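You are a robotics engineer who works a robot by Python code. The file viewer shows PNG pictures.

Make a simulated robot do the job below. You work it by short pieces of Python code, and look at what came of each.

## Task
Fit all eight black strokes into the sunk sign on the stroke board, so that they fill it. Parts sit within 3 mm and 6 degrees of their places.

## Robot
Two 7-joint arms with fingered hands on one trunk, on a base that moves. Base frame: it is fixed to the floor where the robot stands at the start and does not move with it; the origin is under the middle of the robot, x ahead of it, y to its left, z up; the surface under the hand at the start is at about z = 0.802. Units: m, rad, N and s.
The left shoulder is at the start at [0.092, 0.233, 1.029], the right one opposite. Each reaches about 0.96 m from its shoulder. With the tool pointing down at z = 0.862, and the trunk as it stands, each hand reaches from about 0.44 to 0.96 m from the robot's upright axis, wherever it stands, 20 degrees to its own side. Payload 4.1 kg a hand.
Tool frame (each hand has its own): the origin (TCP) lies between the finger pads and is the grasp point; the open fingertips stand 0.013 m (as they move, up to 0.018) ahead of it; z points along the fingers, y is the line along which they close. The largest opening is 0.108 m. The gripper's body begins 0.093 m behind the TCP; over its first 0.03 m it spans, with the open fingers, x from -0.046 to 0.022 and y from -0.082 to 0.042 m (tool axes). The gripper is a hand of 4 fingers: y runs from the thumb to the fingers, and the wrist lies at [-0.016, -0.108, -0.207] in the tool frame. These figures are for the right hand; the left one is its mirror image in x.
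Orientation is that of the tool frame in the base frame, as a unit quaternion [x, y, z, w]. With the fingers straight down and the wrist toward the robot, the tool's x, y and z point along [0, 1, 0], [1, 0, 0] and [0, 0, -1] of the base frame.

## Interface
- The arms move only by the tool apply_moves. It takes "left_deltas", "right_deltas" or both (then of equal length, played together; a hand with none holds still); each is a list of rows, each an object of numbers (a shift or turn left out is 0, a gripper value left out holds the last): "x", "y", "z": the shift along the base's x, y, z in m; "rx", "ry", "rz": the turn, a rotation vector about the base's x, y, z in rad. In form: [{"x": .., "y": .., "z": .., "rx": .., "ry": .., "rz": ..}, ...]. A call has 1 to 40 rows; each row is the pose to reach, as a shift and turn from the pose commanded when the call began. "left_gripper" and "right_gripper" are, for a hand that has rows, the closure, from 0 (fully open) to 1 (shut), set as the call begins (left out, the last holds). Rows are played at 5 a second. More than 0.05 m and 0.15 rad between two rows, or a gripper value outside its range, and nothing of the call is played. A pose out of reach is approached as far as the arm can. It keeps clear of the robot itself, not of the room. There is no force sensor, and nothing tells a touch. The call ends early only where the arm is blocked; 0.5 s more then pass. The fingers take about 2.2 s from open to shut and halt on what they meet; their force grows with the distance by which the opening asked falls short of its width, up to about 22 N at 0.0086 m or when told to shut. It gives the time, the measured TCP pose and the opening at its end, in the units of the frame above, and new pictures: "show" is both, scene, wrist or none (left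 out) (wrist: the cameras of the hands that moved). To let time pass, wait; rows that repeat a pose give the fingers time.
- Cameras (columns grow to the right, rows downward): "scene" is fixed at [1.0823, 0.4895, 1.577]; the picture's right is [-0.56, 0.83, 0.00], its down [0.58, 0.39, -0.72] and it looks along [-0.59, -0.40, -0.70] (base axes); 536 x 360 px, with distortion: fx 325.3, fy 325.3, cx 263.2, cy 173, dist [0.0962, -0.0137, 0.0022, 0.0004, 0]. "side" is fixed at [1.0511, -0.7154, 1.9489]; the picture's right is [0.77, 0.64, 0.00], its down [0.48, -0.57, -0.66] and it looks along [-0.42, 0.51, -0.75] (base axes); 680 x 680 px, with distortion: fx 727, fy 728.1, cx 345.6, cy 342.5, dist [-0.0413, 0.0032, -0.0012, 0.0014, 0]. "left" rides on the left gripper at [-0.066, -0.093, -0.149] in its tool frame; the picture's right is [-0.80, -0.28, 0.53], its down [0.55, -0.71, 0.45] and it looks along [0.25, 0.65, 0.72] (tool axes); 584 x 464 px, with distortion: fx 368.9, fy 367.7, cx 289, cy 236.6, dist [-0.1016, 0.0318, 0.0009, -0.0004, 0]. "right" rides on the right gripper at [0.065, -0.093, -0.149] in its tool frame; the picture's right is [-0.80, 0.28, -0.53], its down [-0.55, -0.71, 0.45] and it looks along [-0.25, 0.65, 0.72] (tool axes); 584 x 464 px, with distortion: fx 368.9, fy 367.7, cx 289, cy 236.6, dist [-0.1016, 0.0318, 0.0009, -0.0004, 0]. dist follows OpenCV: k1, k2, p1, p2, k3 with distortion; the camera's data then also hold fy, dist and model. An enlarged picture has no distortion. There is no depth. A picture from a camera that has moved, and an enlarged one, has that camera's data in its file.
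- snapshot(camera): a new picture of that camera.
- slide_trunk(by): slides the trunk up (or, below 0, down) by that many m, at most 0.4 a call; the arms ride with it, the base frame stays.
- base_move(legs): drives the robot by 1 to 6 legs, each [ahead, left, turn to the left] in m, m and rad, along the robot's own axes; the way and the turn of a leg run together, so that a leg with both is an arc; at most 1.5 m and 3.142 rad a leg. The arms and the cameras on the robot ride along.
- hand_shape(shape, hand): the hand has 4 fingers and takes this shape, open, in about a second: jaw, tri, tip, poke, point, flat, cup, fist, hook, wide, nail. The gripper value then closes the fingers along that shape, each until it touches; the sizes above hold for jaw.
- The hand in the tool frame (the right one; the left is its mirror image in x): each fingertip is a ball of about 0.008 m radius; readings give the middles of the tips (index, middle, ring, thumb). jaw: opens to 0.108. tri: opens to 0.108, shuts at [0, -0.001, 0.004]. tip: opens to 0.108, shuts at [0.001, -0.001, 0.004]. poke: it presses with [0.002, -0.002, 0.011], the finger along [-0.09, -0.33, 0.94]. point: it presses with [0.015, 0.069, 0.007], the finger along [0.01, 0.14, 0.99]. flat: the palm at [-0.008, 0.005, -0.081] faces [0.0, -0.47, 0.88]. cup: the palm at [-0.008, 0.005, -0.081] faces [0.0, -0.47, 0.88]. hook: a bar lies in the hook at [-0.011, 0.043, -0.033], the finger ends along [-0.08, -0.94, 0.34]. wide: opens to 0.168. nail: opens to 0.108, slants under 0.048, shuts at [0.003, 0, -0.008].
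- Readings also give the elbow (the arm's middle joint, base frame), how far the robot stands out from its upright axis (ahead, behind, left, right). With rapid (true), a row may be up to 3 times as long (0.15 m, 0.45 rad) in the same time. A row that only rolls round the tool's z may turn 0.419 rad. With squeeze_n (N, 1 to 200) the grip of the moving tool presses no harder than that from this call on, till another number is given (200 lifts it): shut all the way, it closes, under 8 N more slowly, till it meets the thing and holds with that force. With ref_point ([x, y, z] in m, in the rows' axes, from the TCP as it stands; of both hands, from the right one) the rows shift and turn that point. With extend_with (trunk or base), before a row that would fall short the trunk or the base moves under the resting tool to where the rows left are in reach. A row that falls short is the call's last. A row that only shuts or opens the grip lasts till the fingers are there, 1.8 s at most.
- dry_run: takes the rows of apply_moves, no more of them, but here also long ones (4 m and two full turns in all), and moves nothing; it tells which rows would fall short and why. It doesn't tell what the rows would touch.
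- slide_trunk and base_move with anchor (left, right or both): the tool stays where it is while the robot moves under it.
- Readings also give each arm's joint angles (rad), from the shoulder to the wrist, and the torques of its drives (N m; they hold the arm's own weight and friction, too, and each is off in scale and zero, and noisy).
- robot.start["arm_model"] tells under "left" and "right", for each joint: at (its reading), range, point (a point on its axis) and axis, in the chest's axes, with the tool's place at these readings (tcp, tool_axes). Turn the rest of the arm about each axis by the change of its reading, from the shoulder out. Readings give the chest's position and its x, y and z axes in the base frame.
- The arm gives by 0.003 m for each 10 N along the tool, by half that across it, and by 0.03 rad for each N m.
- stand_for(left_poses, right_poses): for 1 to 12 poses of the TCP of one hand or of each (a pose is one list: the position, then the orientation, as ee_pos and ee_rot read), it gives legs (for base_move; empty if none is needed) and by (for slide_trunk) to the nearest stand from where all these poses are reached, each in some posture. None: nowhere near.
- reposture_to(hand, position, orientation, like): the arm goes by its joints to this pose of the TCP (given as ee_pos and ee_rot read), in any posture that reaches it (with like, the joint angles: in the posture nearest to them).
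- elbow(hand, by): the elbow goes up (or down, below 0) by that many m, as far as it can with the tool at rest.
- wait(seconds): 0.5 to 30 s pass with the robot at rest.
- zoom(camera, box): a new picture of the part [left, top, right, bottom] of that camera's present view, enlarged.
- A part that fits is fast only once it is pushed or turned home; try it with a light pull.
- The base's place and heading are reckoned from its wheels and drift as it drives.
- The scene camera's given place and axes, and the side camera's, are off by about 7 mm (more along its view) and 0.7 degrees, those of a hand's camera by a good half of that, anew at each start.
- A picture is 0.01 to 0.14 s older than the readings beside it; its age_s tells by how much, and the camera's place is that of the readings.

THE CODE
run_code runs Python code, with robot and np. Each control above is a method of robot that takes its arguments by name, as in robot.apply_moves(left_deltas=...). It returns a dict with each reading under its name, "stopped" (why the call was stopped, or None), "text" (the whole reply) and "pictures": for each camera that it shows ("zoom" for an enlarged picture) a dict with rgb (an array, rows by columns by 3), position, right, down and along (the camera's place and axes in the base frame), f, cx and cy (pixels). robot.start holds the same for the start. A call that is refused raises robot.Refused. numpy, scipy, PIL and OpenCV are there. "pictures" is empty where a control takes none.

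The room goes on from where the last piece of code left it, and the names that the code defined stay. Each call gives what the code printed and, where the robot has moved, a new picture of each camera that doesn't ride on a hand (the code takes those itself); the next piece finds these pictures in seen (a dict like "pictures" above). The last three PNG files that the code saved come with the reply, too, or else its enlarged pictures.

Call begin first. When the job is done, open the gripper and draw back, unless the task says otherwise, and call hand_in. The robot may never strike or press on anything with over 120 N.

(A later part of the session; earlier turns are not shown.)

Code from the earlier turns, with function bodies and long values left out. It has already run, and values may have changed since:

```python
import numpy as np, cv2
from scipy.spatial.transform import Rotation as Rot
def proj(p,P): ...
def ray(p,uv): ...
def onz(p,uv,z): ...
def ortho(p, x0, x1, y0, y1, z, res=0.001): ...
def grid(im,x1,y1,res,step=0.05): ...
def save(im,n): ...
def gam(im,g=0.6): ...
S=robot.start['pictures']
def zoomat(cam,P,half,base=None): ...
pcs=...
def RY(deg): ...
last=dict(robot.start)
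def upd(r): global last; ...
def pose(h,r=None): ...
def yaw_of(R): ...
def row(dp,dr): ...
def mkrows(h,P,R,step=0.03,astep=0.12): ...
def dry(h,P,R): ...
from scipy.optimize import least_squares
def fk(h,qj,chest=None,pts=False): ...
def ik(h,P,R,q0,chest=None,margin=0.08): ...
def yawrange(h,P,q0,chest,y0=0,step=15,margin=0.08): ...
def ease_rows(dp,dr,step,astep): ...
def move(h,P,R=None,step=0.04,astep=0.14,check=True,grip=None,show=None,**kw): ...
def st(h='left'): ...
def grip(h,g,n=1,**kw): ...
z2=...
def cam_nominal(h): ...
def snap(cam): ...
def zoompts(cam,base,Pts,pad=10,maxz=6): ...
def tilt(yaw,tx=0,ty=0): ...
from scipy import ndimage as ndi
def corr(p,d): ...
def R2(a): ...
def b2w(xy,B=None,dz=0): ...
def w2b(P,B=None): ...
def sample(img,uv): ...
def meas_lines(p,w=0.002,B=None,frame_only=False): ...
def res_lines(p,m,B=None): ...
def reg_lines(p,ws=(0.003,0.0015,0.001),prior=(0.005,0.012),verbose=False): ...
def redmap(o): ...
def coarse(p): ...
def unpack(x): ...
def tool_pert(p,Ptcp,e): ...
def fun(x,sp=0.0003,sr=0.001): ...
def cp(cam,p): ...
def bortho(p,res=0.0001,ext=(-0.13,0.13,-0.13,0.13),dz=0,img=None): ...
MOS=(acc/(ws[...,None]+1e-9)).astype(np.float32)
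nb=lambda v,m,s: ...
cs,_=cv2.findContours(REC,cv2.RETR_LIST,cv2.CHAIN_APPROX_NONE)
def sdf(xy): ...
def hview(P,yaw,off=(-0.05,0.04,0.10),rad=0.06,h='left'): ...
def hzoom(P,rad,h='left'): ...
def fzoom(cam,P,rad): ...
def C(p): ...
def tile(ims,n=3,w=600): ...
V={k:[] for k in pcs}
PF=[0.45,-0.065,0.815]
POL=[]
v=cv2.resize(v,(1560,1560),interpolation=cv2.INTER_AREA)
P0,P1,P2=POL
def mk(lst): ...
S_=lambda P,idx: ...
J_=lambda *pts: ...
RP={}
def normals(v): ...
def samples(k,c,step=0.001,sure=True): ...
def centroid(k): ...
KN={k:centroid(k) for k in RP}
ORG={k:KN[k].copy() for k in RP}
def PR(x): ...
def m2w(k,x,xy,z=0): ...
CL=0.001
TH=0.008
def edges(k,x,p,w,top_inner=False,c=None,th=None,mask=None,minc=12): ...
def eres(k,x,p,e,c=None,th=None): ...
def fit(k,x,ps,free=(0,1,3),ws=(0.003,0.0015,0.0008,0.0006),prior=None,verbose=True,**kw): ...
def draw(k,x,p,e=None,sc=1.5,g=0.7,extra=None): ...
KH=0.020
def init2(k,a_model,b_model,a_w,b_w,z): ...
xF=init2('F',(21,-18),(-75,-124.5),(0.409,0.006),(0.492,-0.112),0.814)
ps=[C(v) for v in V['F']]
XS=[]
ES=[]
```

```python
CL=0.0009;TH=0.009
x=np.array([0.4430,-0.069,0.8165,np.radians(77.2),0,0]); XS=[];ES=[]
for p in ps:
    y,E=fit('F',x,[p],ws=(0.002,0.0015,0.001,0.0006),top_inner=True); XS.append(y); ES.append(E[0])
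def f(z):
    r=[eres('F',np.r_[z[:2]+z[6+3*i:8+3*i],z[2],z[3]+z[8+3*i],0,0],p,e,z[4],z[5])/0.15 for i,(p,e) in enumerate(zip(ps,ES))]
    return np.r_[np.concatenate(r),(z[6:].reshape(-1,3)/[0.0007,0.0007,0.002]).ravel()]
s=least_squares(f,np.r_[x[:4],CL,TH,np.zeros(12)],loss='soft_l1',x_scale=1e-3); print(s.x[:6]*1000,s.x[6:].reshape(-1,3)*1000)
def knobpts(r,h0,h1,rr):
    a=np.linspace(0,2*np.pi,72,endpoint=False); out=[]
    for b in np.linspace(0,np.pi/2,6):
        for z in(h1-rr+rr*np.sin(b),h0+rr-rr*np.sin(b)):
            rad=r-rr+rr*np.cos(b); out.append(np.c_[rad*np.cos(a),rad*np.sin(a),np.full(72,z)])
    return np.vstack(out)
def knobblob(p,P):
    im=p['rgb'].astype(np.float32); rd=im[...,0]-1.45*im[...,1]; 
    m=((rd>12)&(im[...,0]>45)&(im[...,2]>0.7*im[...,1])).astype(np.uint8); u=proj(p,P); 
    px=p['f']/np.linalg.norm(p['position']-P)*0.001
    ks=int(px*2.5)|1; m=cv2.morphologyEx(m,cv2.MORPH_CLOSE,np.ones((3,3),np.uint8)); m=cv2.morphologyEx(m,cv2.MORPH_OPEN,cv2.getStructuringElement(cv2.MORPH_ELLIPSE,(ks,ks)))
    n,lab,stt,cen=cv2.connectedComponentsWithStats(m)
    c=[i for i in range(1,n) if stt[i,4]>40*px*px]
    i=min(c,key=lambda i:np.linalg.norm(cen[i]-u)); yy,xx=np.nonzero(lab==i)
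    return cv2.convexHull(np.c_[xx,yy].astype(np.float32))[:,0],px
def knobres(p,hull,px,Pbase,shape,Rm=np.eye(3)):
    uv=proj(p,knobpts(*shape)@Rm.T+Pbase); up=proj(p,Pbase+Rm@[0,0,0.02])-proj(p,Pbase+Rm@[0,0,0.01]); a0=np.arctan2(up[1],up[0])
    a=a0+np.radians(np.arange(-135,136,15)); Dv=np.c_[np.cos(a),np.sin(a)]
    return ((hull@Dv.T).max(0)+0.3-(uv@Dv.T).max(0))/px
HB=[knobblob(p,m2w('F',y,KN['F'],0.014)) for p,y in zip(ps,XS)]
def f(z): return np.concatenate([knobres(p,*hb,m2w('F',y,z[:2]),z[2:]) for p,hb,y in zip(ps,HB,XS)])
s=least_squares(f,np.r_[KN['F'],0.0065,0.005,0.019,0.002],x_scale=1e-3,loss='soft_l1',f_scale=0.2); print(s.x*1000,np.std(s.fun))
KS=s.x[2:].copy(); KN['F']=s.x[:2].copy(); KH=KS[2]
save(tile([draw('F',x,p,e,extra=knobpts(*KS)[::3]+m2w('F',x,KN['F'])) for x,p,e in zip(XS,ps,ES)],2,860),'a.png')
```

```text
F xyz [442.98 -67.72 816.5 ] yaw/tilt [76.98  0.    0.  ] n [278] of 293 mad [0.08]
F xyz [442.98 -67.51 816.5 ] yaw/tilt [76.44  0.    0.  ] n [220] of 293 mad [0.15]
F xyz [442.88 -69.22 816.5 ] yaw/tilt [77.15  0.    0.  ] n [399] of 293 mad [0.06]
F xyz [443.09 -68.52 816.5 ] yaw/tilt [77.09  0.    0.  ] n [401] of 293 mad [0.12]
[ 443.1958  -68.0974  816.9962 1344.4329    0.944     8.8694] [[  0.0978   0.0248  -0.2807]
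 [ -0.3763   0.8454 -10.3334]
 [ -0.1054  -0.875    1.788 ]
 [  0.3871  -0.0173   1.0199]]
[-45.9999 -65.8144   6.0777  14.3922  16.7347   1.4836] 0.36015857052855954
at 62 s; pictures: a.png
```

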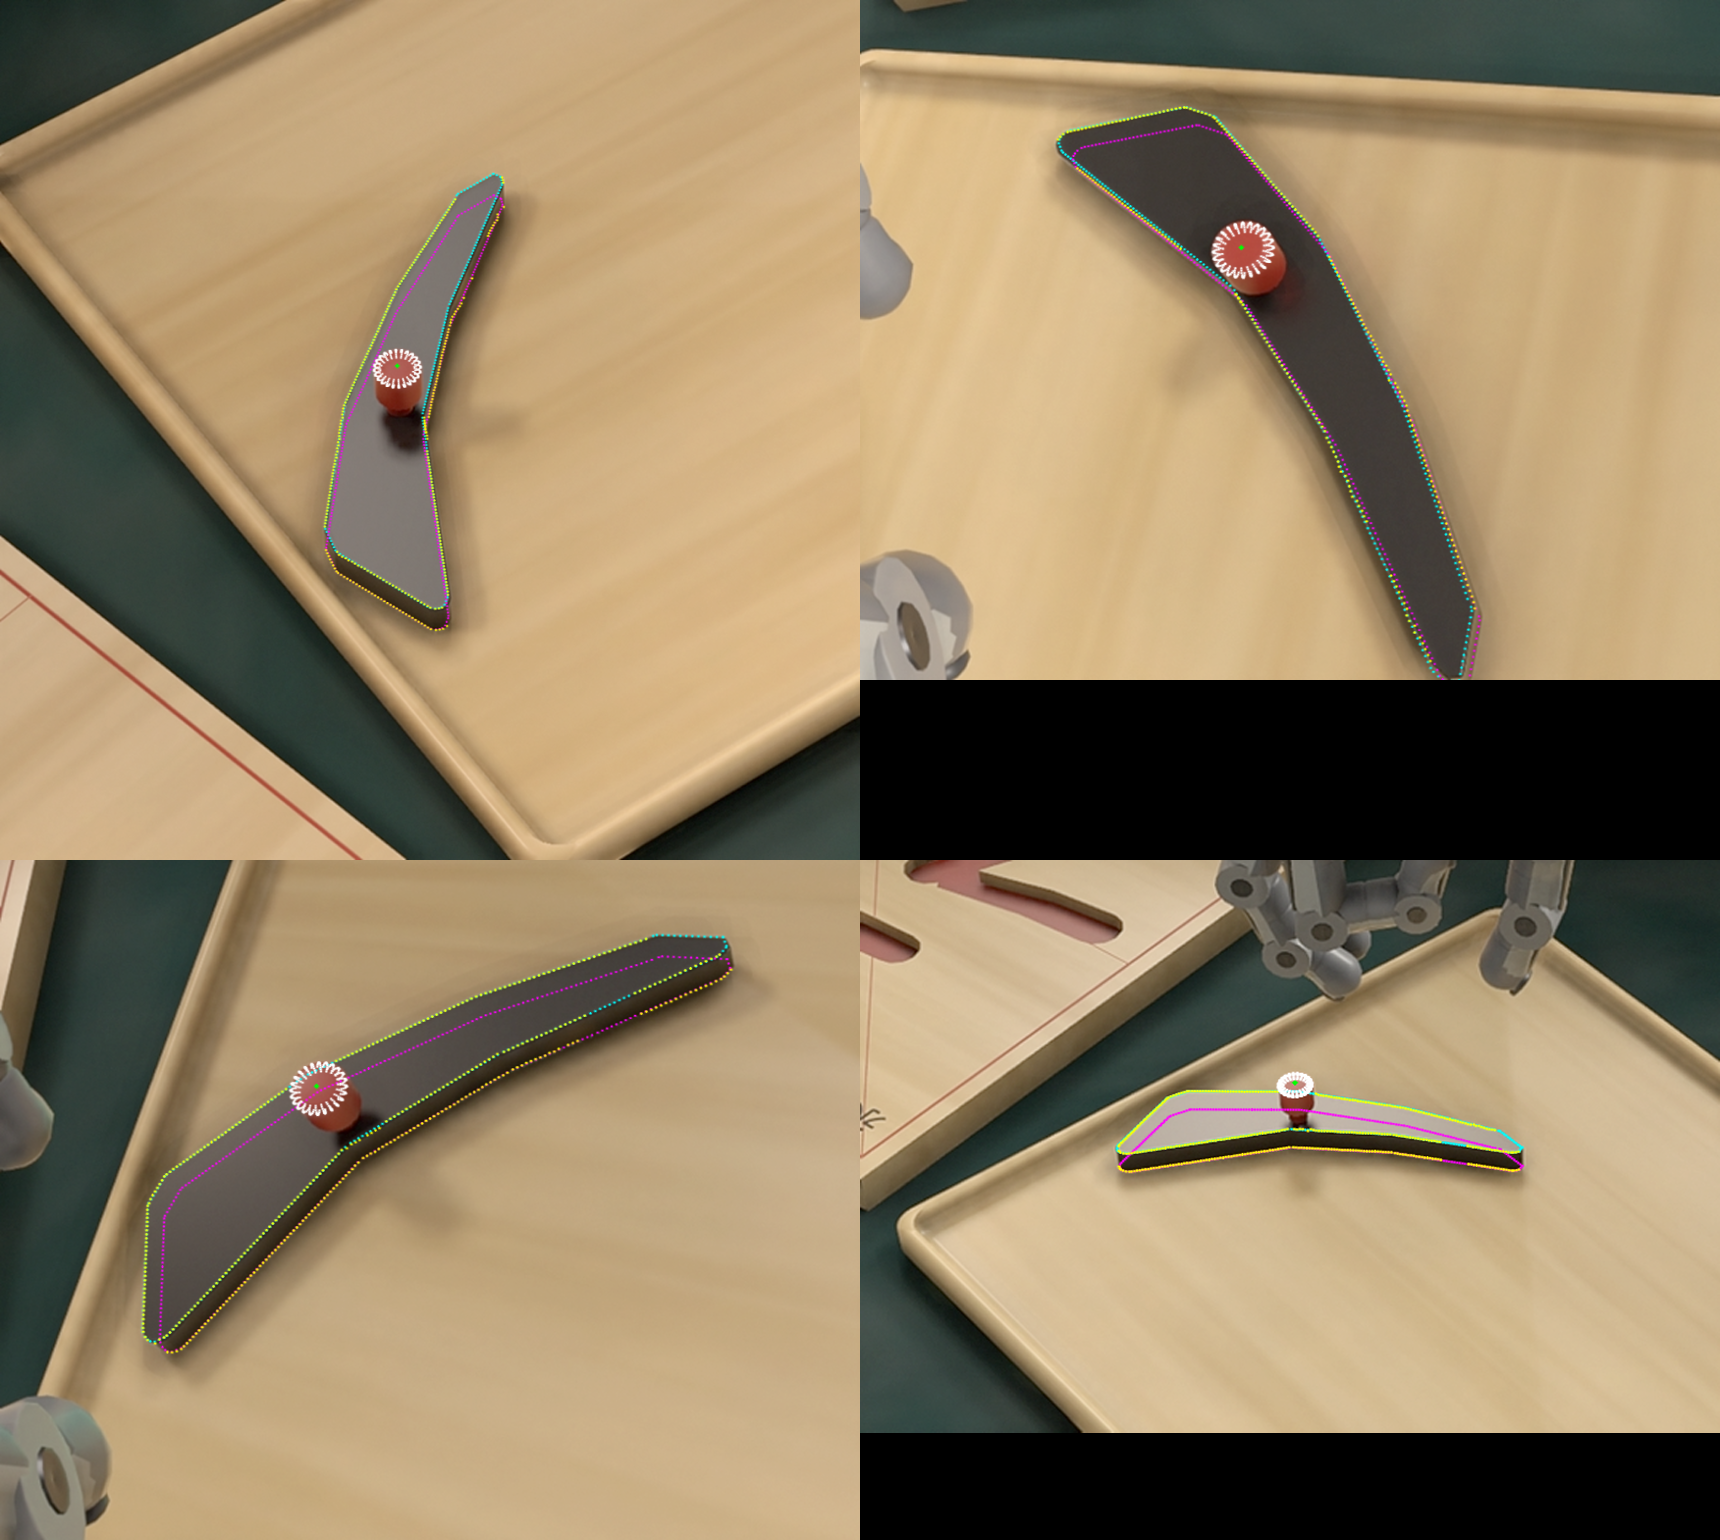

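```python
CL=0.00095
def knobblob(p,P):
    im=cv2.GaussianBlur(p['rgb'].astype(np.float32),(0,0),0.7); rd=im[...,0]-1.55*im[...,1]
    m=((rd>8)&(im[...,0]>38)).astype(np.uint8); u=proj(p,P)
    px=p['f']/np.linalg.norm(p['position']-P)*0.001
    ks=int(px*2.5)|1; m=cv2.morphologyEx(m,cv2.MORPH_CLOSE,np.ones((3,3),np.uint8)); m=ndi.binary_fill_holes(m).astype(np.uint8); m=cv2.morphologyEx(m,cv2.MORPH_OPEN,cv2.getStructuringElement(cv2.MORPH_ELLIPSE,(ks,ks)))
    n,lab,stt,cen=cv2.connectedComponentsWithStats(m)
    c=[i for i in range(1,n) if stt[i,4]>40*px*px]
    i=min(c,key=lambda i:np.linalg.norm(cen[i]-u)); yy,xx=np.nonzero(lab==i)
    return cv2.convexHull(np.c_[xx,yy].astype(np.float32))[:,0],px
_edges0=edges
def edges(k,x,p,w,**kw):
    e=_edges0(k,x,p,w,**kw)
    if len(e)==0: return e
    Nw=np.c_[e[:,2:4],np.zeros(len(e))]@PR(x).T; fac=-(e[:,7:10]*Nw).sum(1)
    e2=e.copy(); e2[:,4]=-1-e[:,4]
    sw=(fac>0)&(np.abs(eres(k,x,p,e2))<np.abs(eres(k,x,p,e)))
    e[sw]=e2[sw]
    return e
XS=[fit('F',[0.443,-0.068,0.817,np.radians(77.1),0,0],[p],ws=(0.002,0.001,0.0006),top_inner=True)[0] for p in ps]
HB=[knobblob(p,m2w('F',y,KN['F'],0.012)) for p,y in zip(ps,XS)]
def f(z): return np.concatenate([knobres(p,*hb,m2w('F',y,z[:2]),z[2:]) for p,hb,y in zip(ps,HB,XS)])
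s=least_squares(f,np.r_[KN['F'],0.006,0.005,0.017,0.002],x_scale=1e-3,loss='soft_l1',f_scale=0.2); print(s.x*1000,np.std(s.fun))
KS=s.x[2:].copy(); KN['F']=s.x[:2].copy(); KH=KS[2]
X={'F':np.mean(XS,0)}
GO=np.array([0.0005,0.0015,0.0035])   # knob grip point in tool frame
GH=0.011
def knob_w(k,x=None,h=None): return m2w(k,X[k] if x is None else x,KN[k],GH if h is None else h)
def hover(k,yaw,up):
    R=RY(yaw); return move('left',knob_w(k)-R.apply(GO)+[0,0,up],R)
hover('F',-10,0.06); grip('left',0.72,2); hover('F',-10,0.03); upd(robot.wait(seconds=0.5)); st(); print(last['left_fingertips'])
z=hzoom(knob_w('F'),0.07); 
x,E=fit('F',X['F'],[C(z)],top_inner=True)
hb=knobblob(C(z),knob_w('F')); 
s=least_squares(lambda q:knobres(C(z),*hb,np.r_[q,x[2]],KS),knob_w('F')[:2],x_scale=1e-3,loss='soft_l1',f_scale=0.2); print(s.x,knob_w('F',x),np.std(s.fun))
save(tile([draw('F',x,C(z),E[0],extra=knobpts(*KS)[::5]+m2w('F',x,KN['F'])),fzoom('scene',knob_w('F'),0.05)['rgb']],2,860),'a.png')
```

```text
F xyz [443.27 -68.05 817.  ] yaw/tilt [77.03  0.    0.  ] n [271] of 293 mad [0.08]
F xyz [442.66 -67.25 817.  ] yaw/tilt [76.57  0.    0.  ] n [209] of 293 mad [0.15]
F xyz [443.07 -68.98 817.  ] yaw/tilt [77.13  0.    0.  ] n [399] of 293 mad [0.07]
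F xyz [443.56 -68.14 817.  ] yaw/tilt [77.08  0.    0.  ] n [403] of 293 mad [0.13]
[-45.9016 -65.7718   6.1616   5.777   15.6216   0.    ] 0.32567043218109654
left [ 0.4388 -0.069   0.8601] yaw -10.23 tilt(0.00,0.00) w 0.031 q [ 1.64  0.54 -1.35  2.46  1.03 -1.74  2.05] elb [0.4701, 0.2833, 1.0768] chest [0.0032, -0.0038, 1.0097] t 66.9
[[-0.0093, 0.0228, 0.0041], [0.0098, 0.0234, 0.0038], [0.0276, -0.0086, -0.06], [0.0004, -0.0241, 0.0036]]
F xyz [454.18 -74.64 817.  ] yaw/tilt [87.06  0.    0.  ] n [12] of 293 mad [0.15]
Traceback (most recent call last):
  File "code19", line 35, in <module>
    hb=knobblob(C(z),knob_w('F'));
  File "code19", line 10, in knobblob
    i=min(c,key=lambda i:np.linalg.norm(cen[i]-u)); yy,xx=np.nonzero(lab==i)
ValueError: min() iterable argument is empty
at 67 s; pictures: scene, side, 136_zoom.png
```

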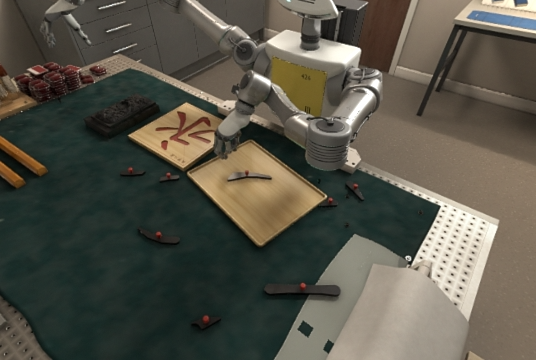

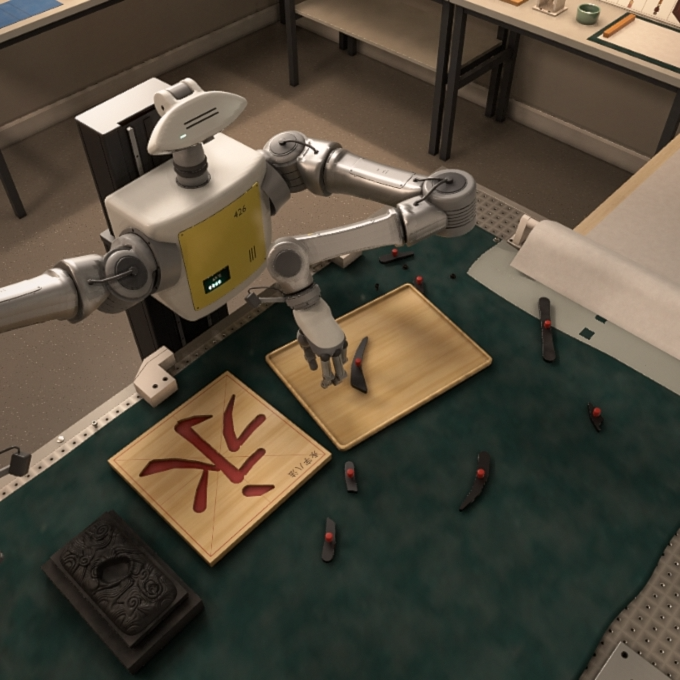

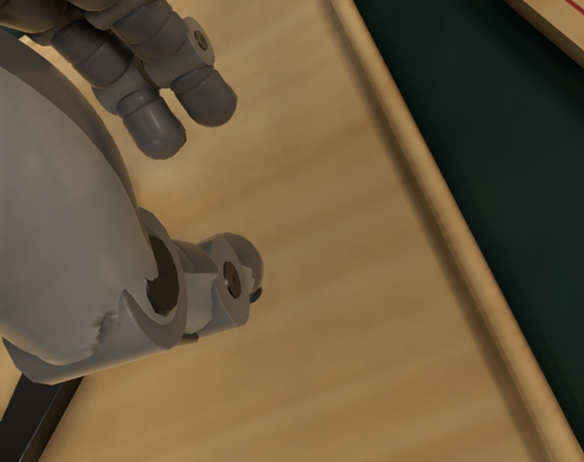

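```python
p,q=pose('left'); move('left',p+[0,0,0.07],q); upd(robot.wait(seconds=2)); st()
a=snap('side'); b=snap('scene')
d=np.abs(cv2.GaussianBlur(a['rgb'].astype(np.float32),(0,0),1)-cv2.GaussianBlur(S['side']['rgb'].astype(np.float32),(0,0),1)).clip(0,60)*4
save(np.hstack([a['rgb'],d.astype(np.uint8)]),'a.png')
save(np.hstack([grid(ortho(cp('side',a),0.3,0.6,-0.2,0.15,0.817,0.0005),0.6,0.15,0.0005),grid(ortho(cp('scene',b),0.3,0.6,-0.2,0.15,0.817,0.0005),0.6,0.15,0.0005)]),'b.png')
```

```text
left [ 0.439  -0.0697  0.9318] yaw -10.23 tilt(0.00,0.00) w 0.0311 q [ 1.75  0.59 -1.2   2.43  1.24 -1.75  2.  ] elb [0.4605, 0.2866, 1.1293] chest [0.0032, -0.0038, 1.0101] t 70.0
at 70 s; pictures: scene, side, a.png, b.png
```

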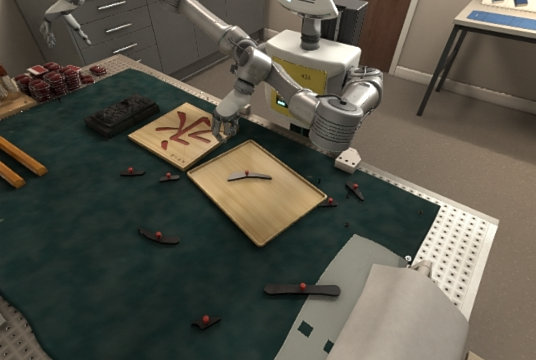

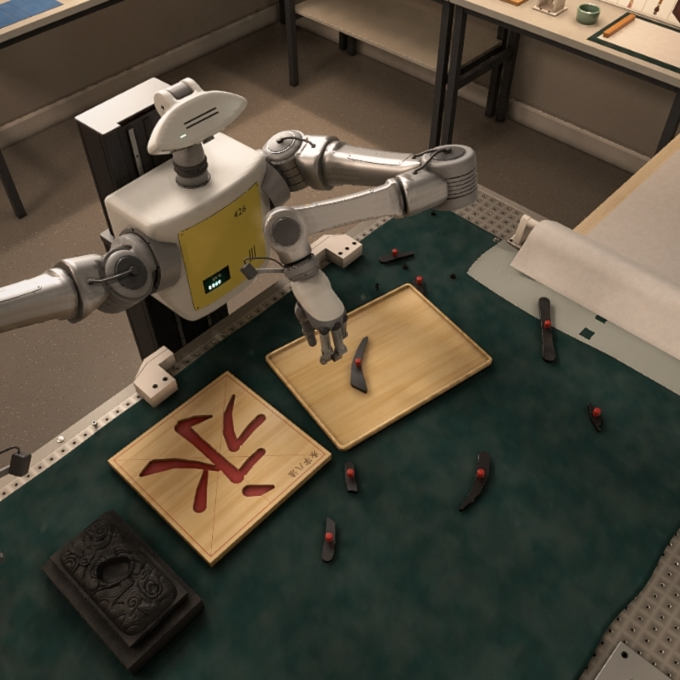

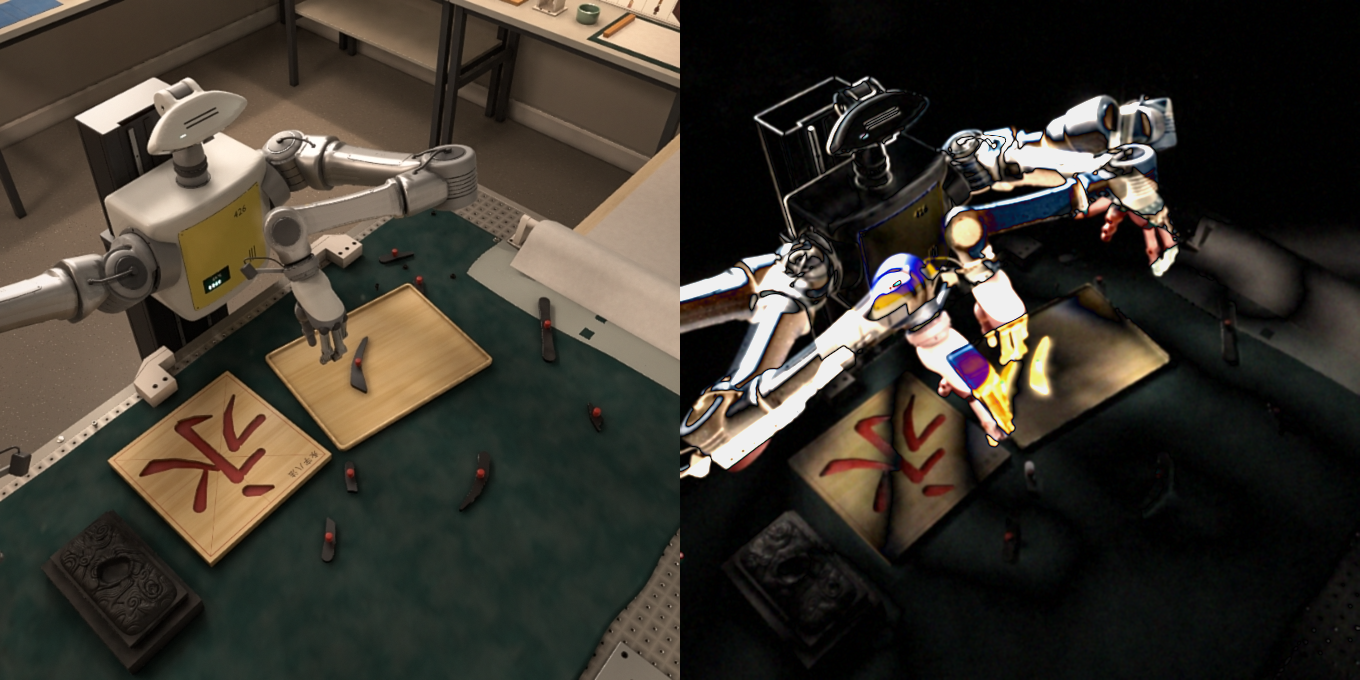

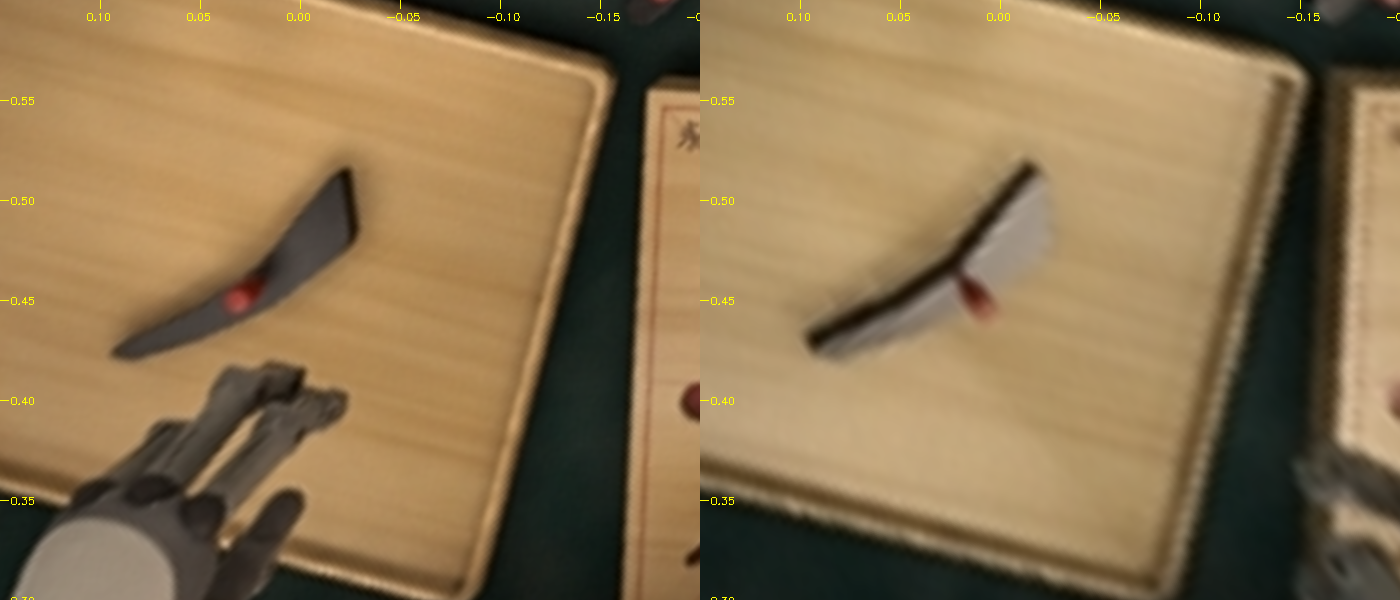

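```python
KS=np.array([0.0062,0.0052,0.0167,0.0018]); KH=0.0167
def knobfit(p,P0,ztop):
    hb=knobblob(p,np.array([P0[0],P0[1],ztop+0.011]))
    s=least_squares(lambda q:knobres(p,*hb,np.r_[q,ztop],KS),np.array(P0[:2]),x_scale=1e-3,loss='soft_l1',f_scale=0.2)
    return s.x,np.std(s.fun)
def locate(k,z,x0=None,ws=(0.003,0.0015,0.0008),**kw):
    x=(X[k] if x0 is None else x0).copy(); p=C(z)
    kp,e=knobfit(p,knob_w(k,x),x[2]); x[:2]+=kp-knob_w(k,x)[:2]
    x,E=fit(k,x,[p],ws=ws,top_inner=True,**kw)
    print('   knob',(kp*1000).round(2),'res %.2f'%e,'in model',((R2(-x[3])@(kp-x[:2])+ORG[k])*1000).round(2),'was',(KN[k]*1000).round(2))
    return x,E[0],kp
X['F'][:2]=[0.461,0.019]
z=fzoom('side',knob_w('F'),0.08); X['F'],e,kp=locate('F',z)
hover('F',-10,0.06); hover('F',-10,0.025); upd(robot.wait(seconds=0.5)); st()
z=hzoom(knob_w('F'),0.07); z2=fzoom('scene',knob_w('F'),0.05)
save(tile([z['rgb'],z2['rgb']],2,860),'a.png')
x,e,kp=locate('F',z); x2,e2,kp2=locate('F',z2)
save(tile([draw('F',x,C(z),e,extra=knobpts(*KS)[::5]+m2w('F',x,KN['F'])),z2['rgb']],2,860),'a.png')
```

```text
F xyz [461.32  21.06 817.  ] yaw/tilt [80.27  0.    0.  ] n [223] of 293 mad [0.12]
   knob [459.61  20.57] res 0.24 in model [-45.79 -65.74] was [-45.9  -65.77]
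Traceback (most recent call last):
  File "code21", line 15, in <module>
    hover('F',-10,0.06); hover('F',-10,0.025); upd(robot.wait(seconds=0.5)); st()
                         ~~~~~^^^^^^^^^^^^^^^
  File "code19", line 31, in hover
    R=RY(yaw); return move('left',knob_w(k)-R.apply(GO)+[0,0,up],R)
                      ~~~~^^^^^^^^^^^^^^^^^^^^^^^^^^^^^^^^^^^^^^^^^
  File "code7", line 13, in move
    raise RuntimeError(d['text'])
RuntimeError: left hand would fall short: row 2 (row 2: joint 3, 4 at its end (1 is at the shoulder); short by 0.008 m and 0.0 rad; another posture of the arm reaches the last pose; with extend_with the robot looks for a place from which the rows are in reach)
left fingertips at the last pose, as now bent (base frame): [[0.479, 0.01, 0.853], [0.482, 0.029, 0.853], [0.454, 0.051, 0.917], [0.434, 0.028, 0.854]]
at 73 s; pictures: scene, side, 144_zoom.png
```

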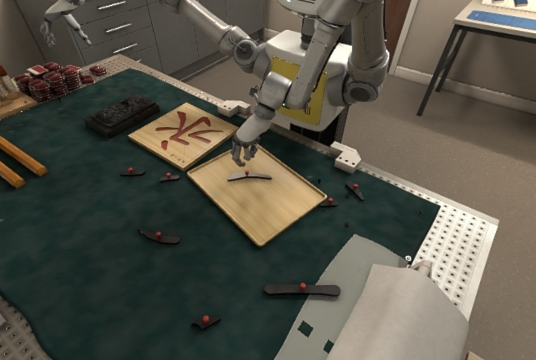

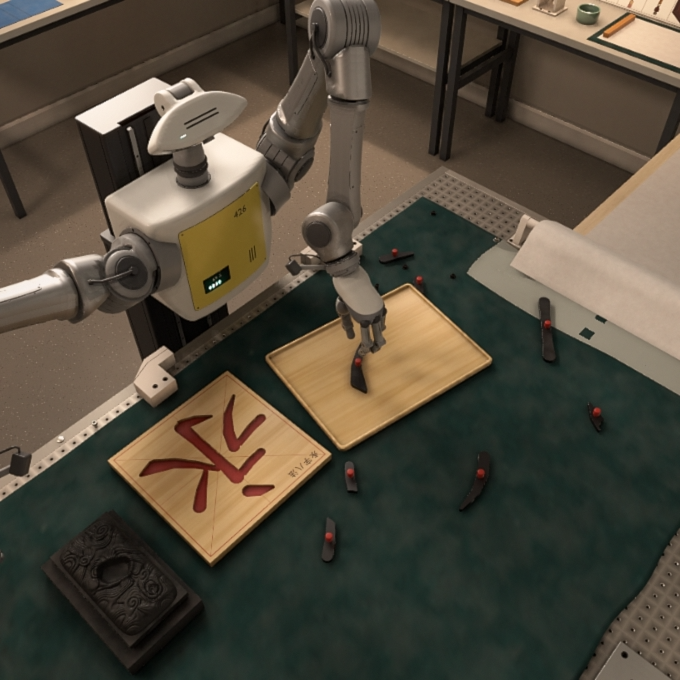

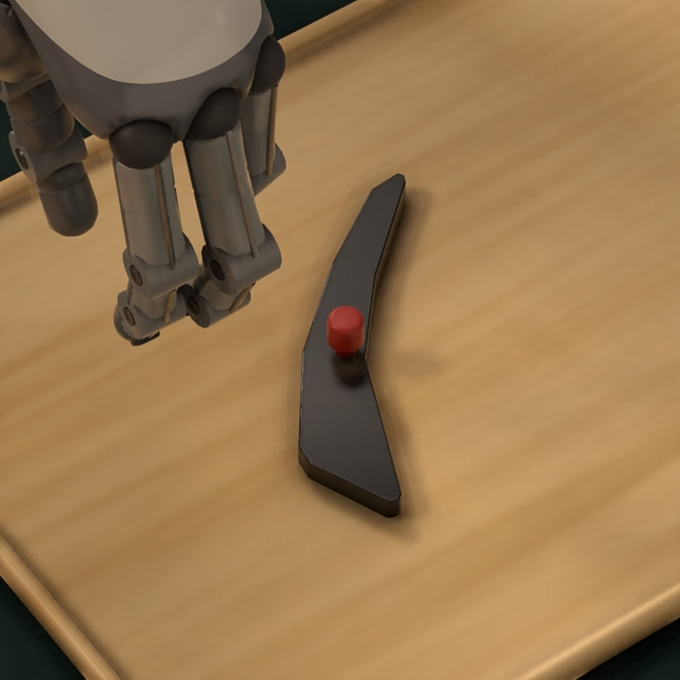

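```python
st()
hover('F',-60,0.07); st()
r=upd(robot.elbow(hand='left',by=-0.2)); st()
for y in(-20,-30,-40,-50):
    R=RY(y); print(y,dry('left',knob_w('F')-R.apply(GO),R)['text'].split('\n')[0], ik('left',knob_w('F')-R.apply(GO),R,np.array(last['left_joint angles']),margin=0.01))
```

```text
left [0.4591 0.0168 0.8905] yaw -9.98 tilt(0.12,0.40) w 0.031 q [ 2.71  0.57 -2.56  2.52  0.66 -0.5   2.64] elb [0.2599, 0.2118, 1.3871] chest [0.0017, -0.0018, 1.0082] t 72.7
left [0.4579 0.0247 0.9005] yaw -59.84 tilt(-0.14,0.08) w 0.031 q [ 2.47  0.93 -2.52  2.36  0.2  -0.06  1.97] elb [0.3031, 0.3588, 1.3338] chest [0.0036, -0.0013, 1.0075] t 75.1
left [0.4575 0.0249 0.9007] yaw -59.84 tilt(-0.14,0.08) w 0.031 q [ 1.66  1.11 -1.36  2.51  1.29 -0.91  0.88] elb [0.3761, 0.4711, 1.1337] chest [0.0029, -0.0021, 1.0068] t 77.3
-20 every row is in reach (array([ 0.9958,  0.5312, -0.8981,  2.5033,  0.7624, -1.9971,  1.335 ]), np.float64(1.1559371917676224))
-30 every row is in reach (array([ 0.8784,  0.458 , -0.7625,  2.5033,  0.7415, -1.9971,  1.0507]), np.float64(0.8672055552821252))
-40 every row is in reach (array([ 2.1375,  0.9031, -2.2531,  2.5033,  0.4915, -0.6589,  1.9126]), np.float64(0.0018532813134524537))
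-50 every row is in reach (array([ 1.9359,  1.0058, -2.0196,  2.5033,  0.6769, -0.6746,  1.4954]), np.float64(0.0014634527502670072))
at 77 s; pictures: scene, side
```

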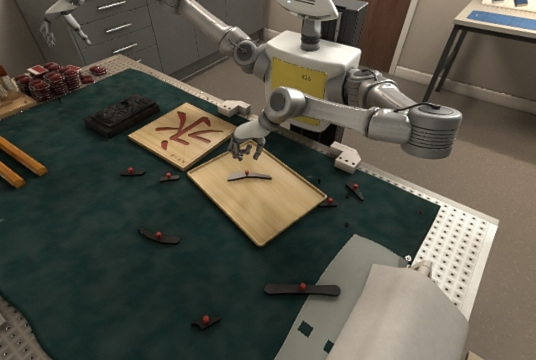

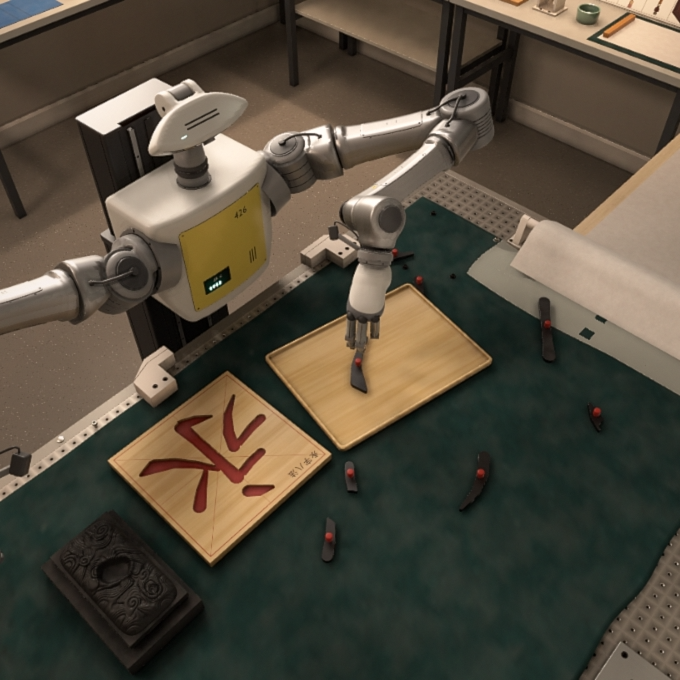

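```python
hover('F',-60,0.025); upd(robot.wait(seconds=0.5)); st()
z=hzoom(knob_w('F'),0.07); z2=fzoom('scene',knob_w('F'),0.05)
save(tile([z['rgb'],z2['rgb']],2,860),'a.png')
x,e,kp=locate('F',z); x2,e2,kp2=locate('F',z2)
save(tile([draw('F',x,C(z),e,extra=knobpts(*KS)[::5]+m2w('F',x,KN['F'])),z2['rgb']],2,860),'a.png')
```

```text
left [0.4595 0.0205 0.857 ] yaw -59.87 tilt(-0.02,-0.36) w 0.031 q [ 1.55  1.07 -1.41  2.52  1.1  -0.92  0.94] elb [0.3897, 0.4659, 1.097] chest [0.003, -0.002, 1.0068] t 78.7
F xyz [460.23  22.24 817.  ] yaw/tilt [79.78  0.    0.  ] n [221] of 293 mad [0.14]
   knob [459.86  19.55] res 0.23 in model [-47.74 -67.47] was [-45.9  -65.77]
F xyz [461.45  21.24 817.  ] yaw/tilt [80.31  0.    0.  ] n [389] of 293 mad [0.09]
   knob [460.45  20.97] res 0.37 in model [-45.46 -66.4 ] was [-45.9  -65.77]
at 79 s; pictures: scene, side, a.png
```

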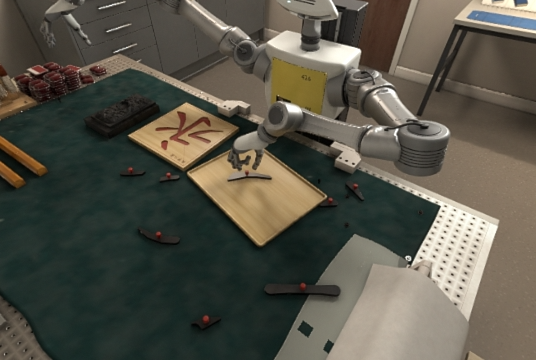

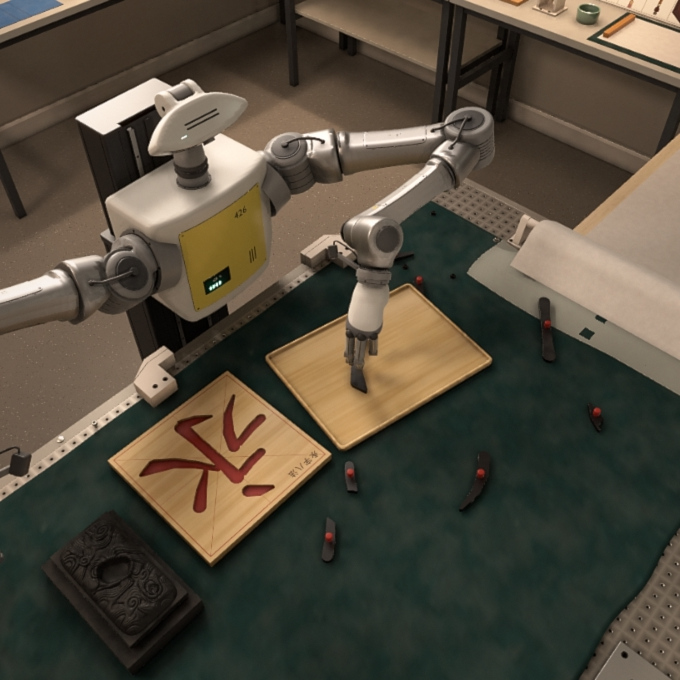

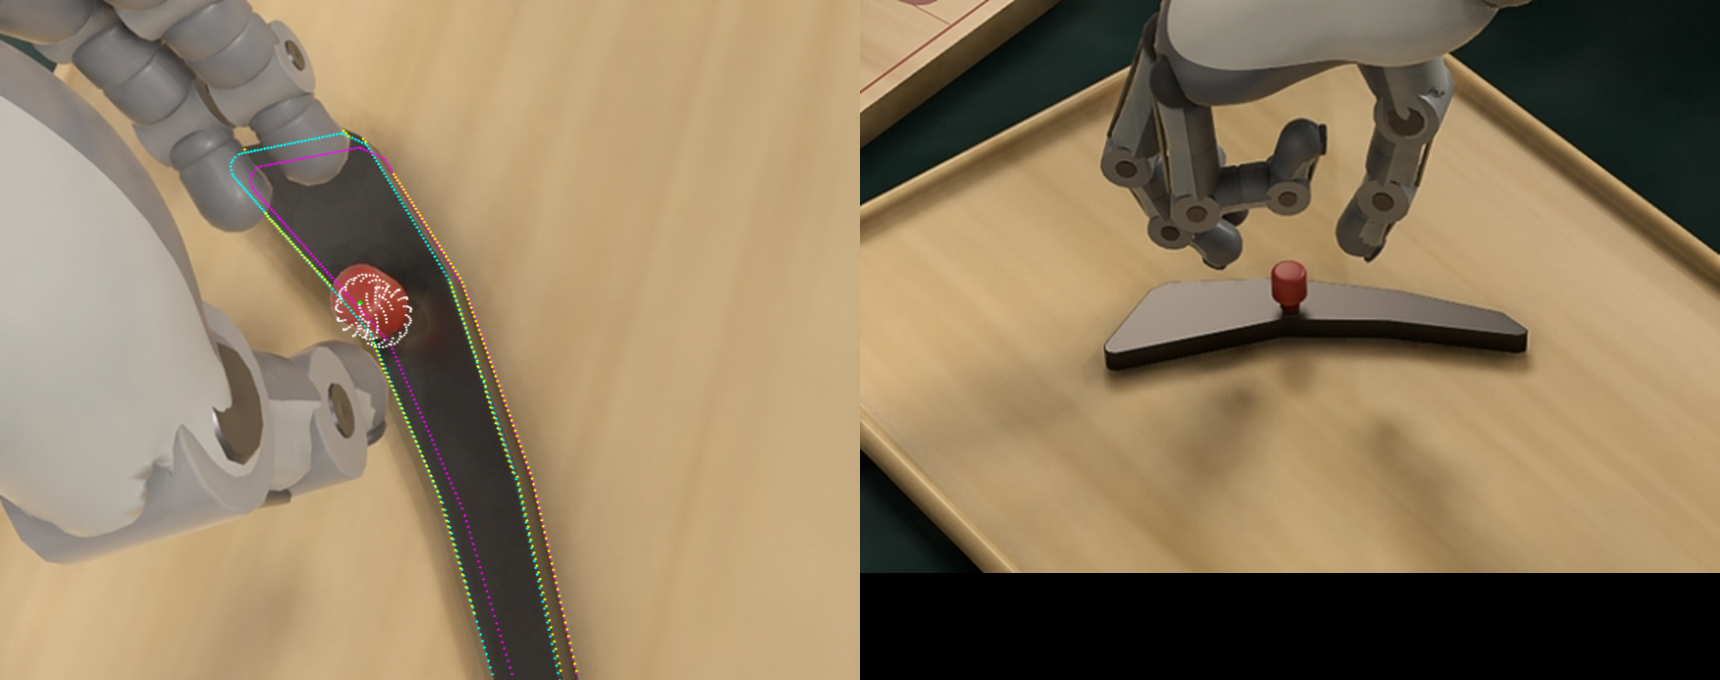

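```python
def settle(P,R,tol=0.0004,n=3,h='left'):
    for i in range(n):
        p,q=pose(h); e=np.linalg.norm(p-P); a=np.linalg.norm((R*q.inv()).as_rotvec())
        if e<tol and a<0.003: break
        rows=ease_rows(P-p,(R*q.inv()).as_rotvec(),0.01,0.05); upd(robot.apply_moves(**{h+'_deltas':rows+[rows[-1]]}))
R=RY(-60); Pk=np.array([0.4599,0.0200,0.817+GH]); Pg=Pk-R.apply(GO)
move('left',Pg+[0,0,0.003],R,step=0.012); settle(Pg,R); st(); print(Pg)
r=grip('left',1.0,3,squeeze_n=8); st(); print(last['left_fingertips'])
r=grip('left',1.0,3); st(); print(last['left_fingertips'])
z=hzoom(Pk,0.04); z2=fzoom('scene',Pk,0.05); z3=fzoom('side',Pk,0.05)
save(tile([z['rgb'],z2['rgb'],z3['rgb']],3,640),'a.png')
```

```text
left [0.4585 0.0205 0.83  ] yaw -59.98 tilt(-0.03,0.11) w 0.031 q [ 1.48  1.04 -1.44  2.51  1.01 -0.93  0.94] elb [0.3968, 0.466, 1.0753] chest [0.003, -0.002, 1.0068] t 81.4
[0.4587 0.021  0.8315]
left [0.4583 0.0205 0.8304] yaw -59.98 tilt(-0.03,0.11) w 0.0019 q [ 1.48  1.04 -1.44  2.51  1.02 -0.93  0.94] elb [0.3958, 0.4638, 1.075] chest [0.0029, -0.002, 1.0068] t 82.7
[[-0.0104, 0.0077, 0.0051], [0.0093, 0.0092, 0.0051], [0.0276, -0.0086, -0.06], [-0.0002, -0.0123, 0.0043]]
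left [0.4586 0.0206 0.8302] yaw -59.98 tilt(-0.03,0.11) w 0.0026 q [ 1.48  1.04 -1.44  2.51  1.02 -0.93  0.94] elb [0.3961, 0.4685, 1.0729] chest [0.003, -0.002, 1.0068] t 83.8
[[-0.0101, 0.0067, 0.0036], [0.0104, 0.0093, 0.0049], [0.0268, -0.0063, -0.0688], [-0.0007, -0.0097, 0.0027]]
at 84 s; pictures: scene, side, a.png
```

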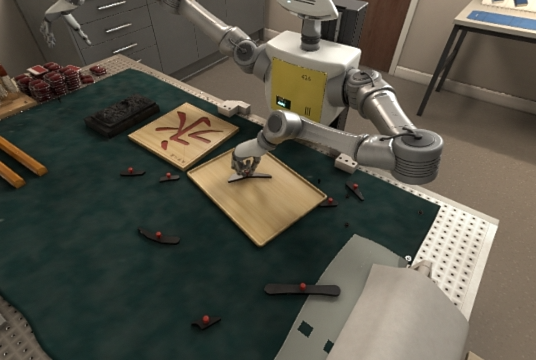

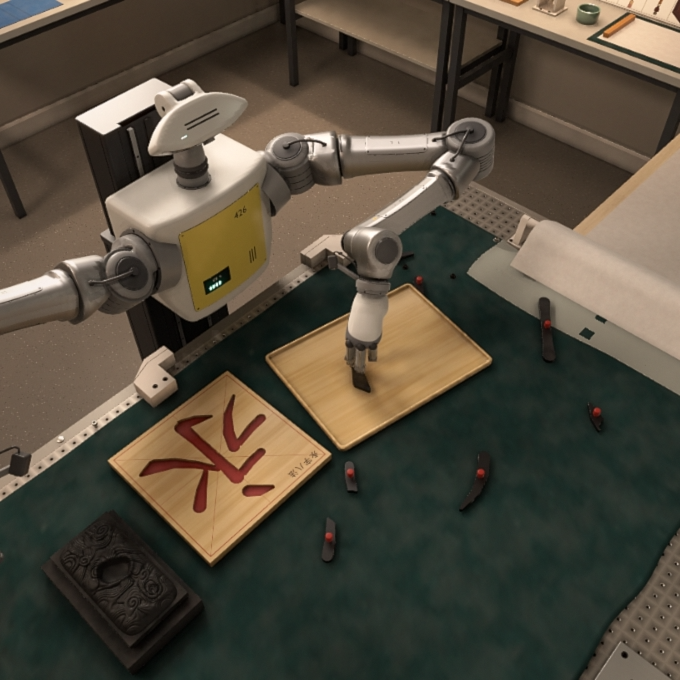

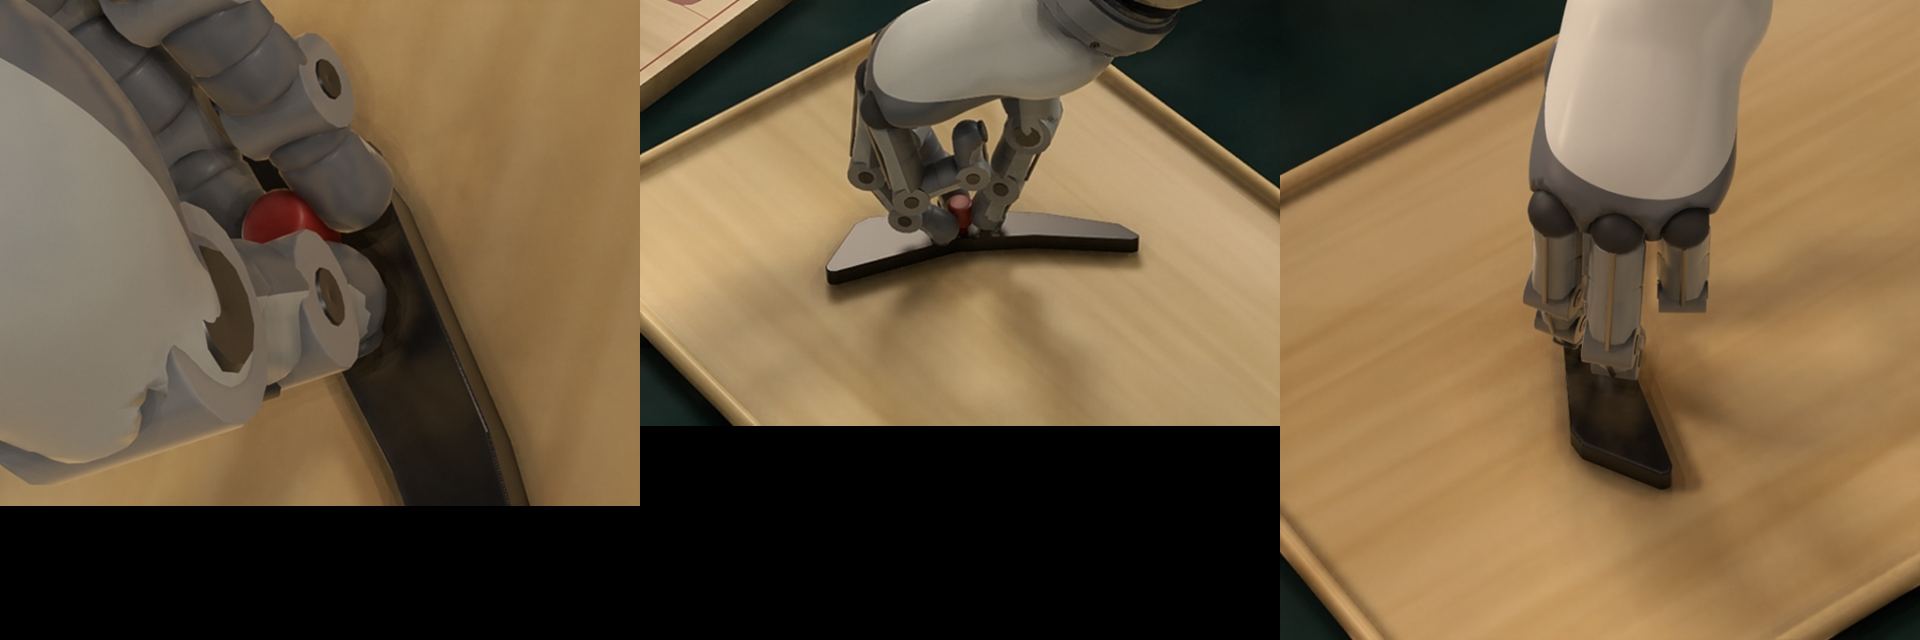

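```python
def shots(P,rad=0.075,cams=('left','side','scene')):
    return [hzoom(P,rad,c) if c in('left','right') else fzoom(c,P,rad) for c in cams]
def x2T(x):
    T=np.eye(4); T[:3,:3]=PR(x); T[:3,3]=x[:3]; return T
def T2x(T):
    Rm=T[:3,:3]; z=Rm[:,2]; ax=np.cross([0,0,1],z); n=np.linalg.norm(ax); rv=ax/n*np.arcsin(n) if n>1e-9 else np.zeros(3)
    Rz=Rot.from_rotvec(rv).inv().as_matrix()@Rm
    return np.r_[T[:3,3],np.arctan2(Rz[1,0],Rz[0,0]),rv[:2]]
def Ttool():
    p,q=pose('left'); T=np.eye(4); T[:3,:3]=q.as_matrix(); T[:3,3]=p; return T
zs=[fzoom('scene',Pk,0.075),fzoom('side',Pk,0.075)]
best=None
for dy in(0,4,8,12):
    x0=X['F'].copy(); x0[3]+=np.radians(dy)
    x,E=fit('F',x0,[C(z) for z in zs],ws=(0.004,0.002,0.001),top_inner=True)
    n=sum((np.abs(eres('F',x,C(z),e))<0.3).sum() for z,e in zip(zs,E))
    if best is None or n>best[0]: best=(n,x)
INH=np.linalg.inv(Ttool())@x2T(best[1])
p,q=pose('left'); move('left',p+[0,0,0.04],q,step=0.01); upd(robot.wait(seconds=1)); st(); print(last['left_fingertips'])
x0=T2x(Ttool()@INH); zs=shots(x0[:3])
x,E=fit('F',x0,[C(z) for z in zs[1:]],free=range(6),ws=(0.004,0.002,0.001),top_inner=True)
x1,E1=fit('F',x,[C(zs[0])],free=range(6),ws=(0.002,0.001),top_inner=True,prior=[.002,.002,.002,.03,.03,.03])
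save(tile([draw('F',x,C(z)) for z in zs],3,640),'a.png')
```

```text
F xyz [461.78  21.41 817.  ] yaw/tilt [85.46  0.    0.  ] n [326, 81] of 293 mad [0.15, 0.33]
F xyz [461.79  21.41 817.  ] yaw/tilt [85.47  0.    0.  ] n [323, 83] of 293 mad [0.15, 0.33]
F xyz [461.79  21.41 817.  ] yaw/tilt [85.47  0.    0.  ] n [323, 83] of 293 mad [0.15, 0.33]
F xyz [461.79  21.41 817.  ] yaw/tilt [85.47  0.    0.  ] n [327, 83] of 293 mad [0.16, 0.33]
left [0.4578 0.0216 0.8699] yaw -59.98 tilt(-0.03,0.11) w 0.0033 q [ 1.58  1.07 -1.4   2.51  1.16 -0.92  0.92] elb [0.3861, 0.465, 1.1102] chest [0.0026, -0.0021, 1.0092] t 86.7
[[-0.0101, 0.0067, 0.0036], [0.0104, 0.0093, 0.0049], [0.0272, -0.0039, -0.0712], [-0.0007, -0.0097, 0.0027]]
F xyz [462.06  21.31 857.42] yaw/tilt [88.19  0.39 -0.67] n [125, 322] of 293 mad [0.24, 0.09]
F xyz [458.72  21.76 858.72] yaw/tilt [87.6   1.96 -1.11] n [153] of 293 mad [0.05]
at 87 s; pictures: scene, side, a.png
```

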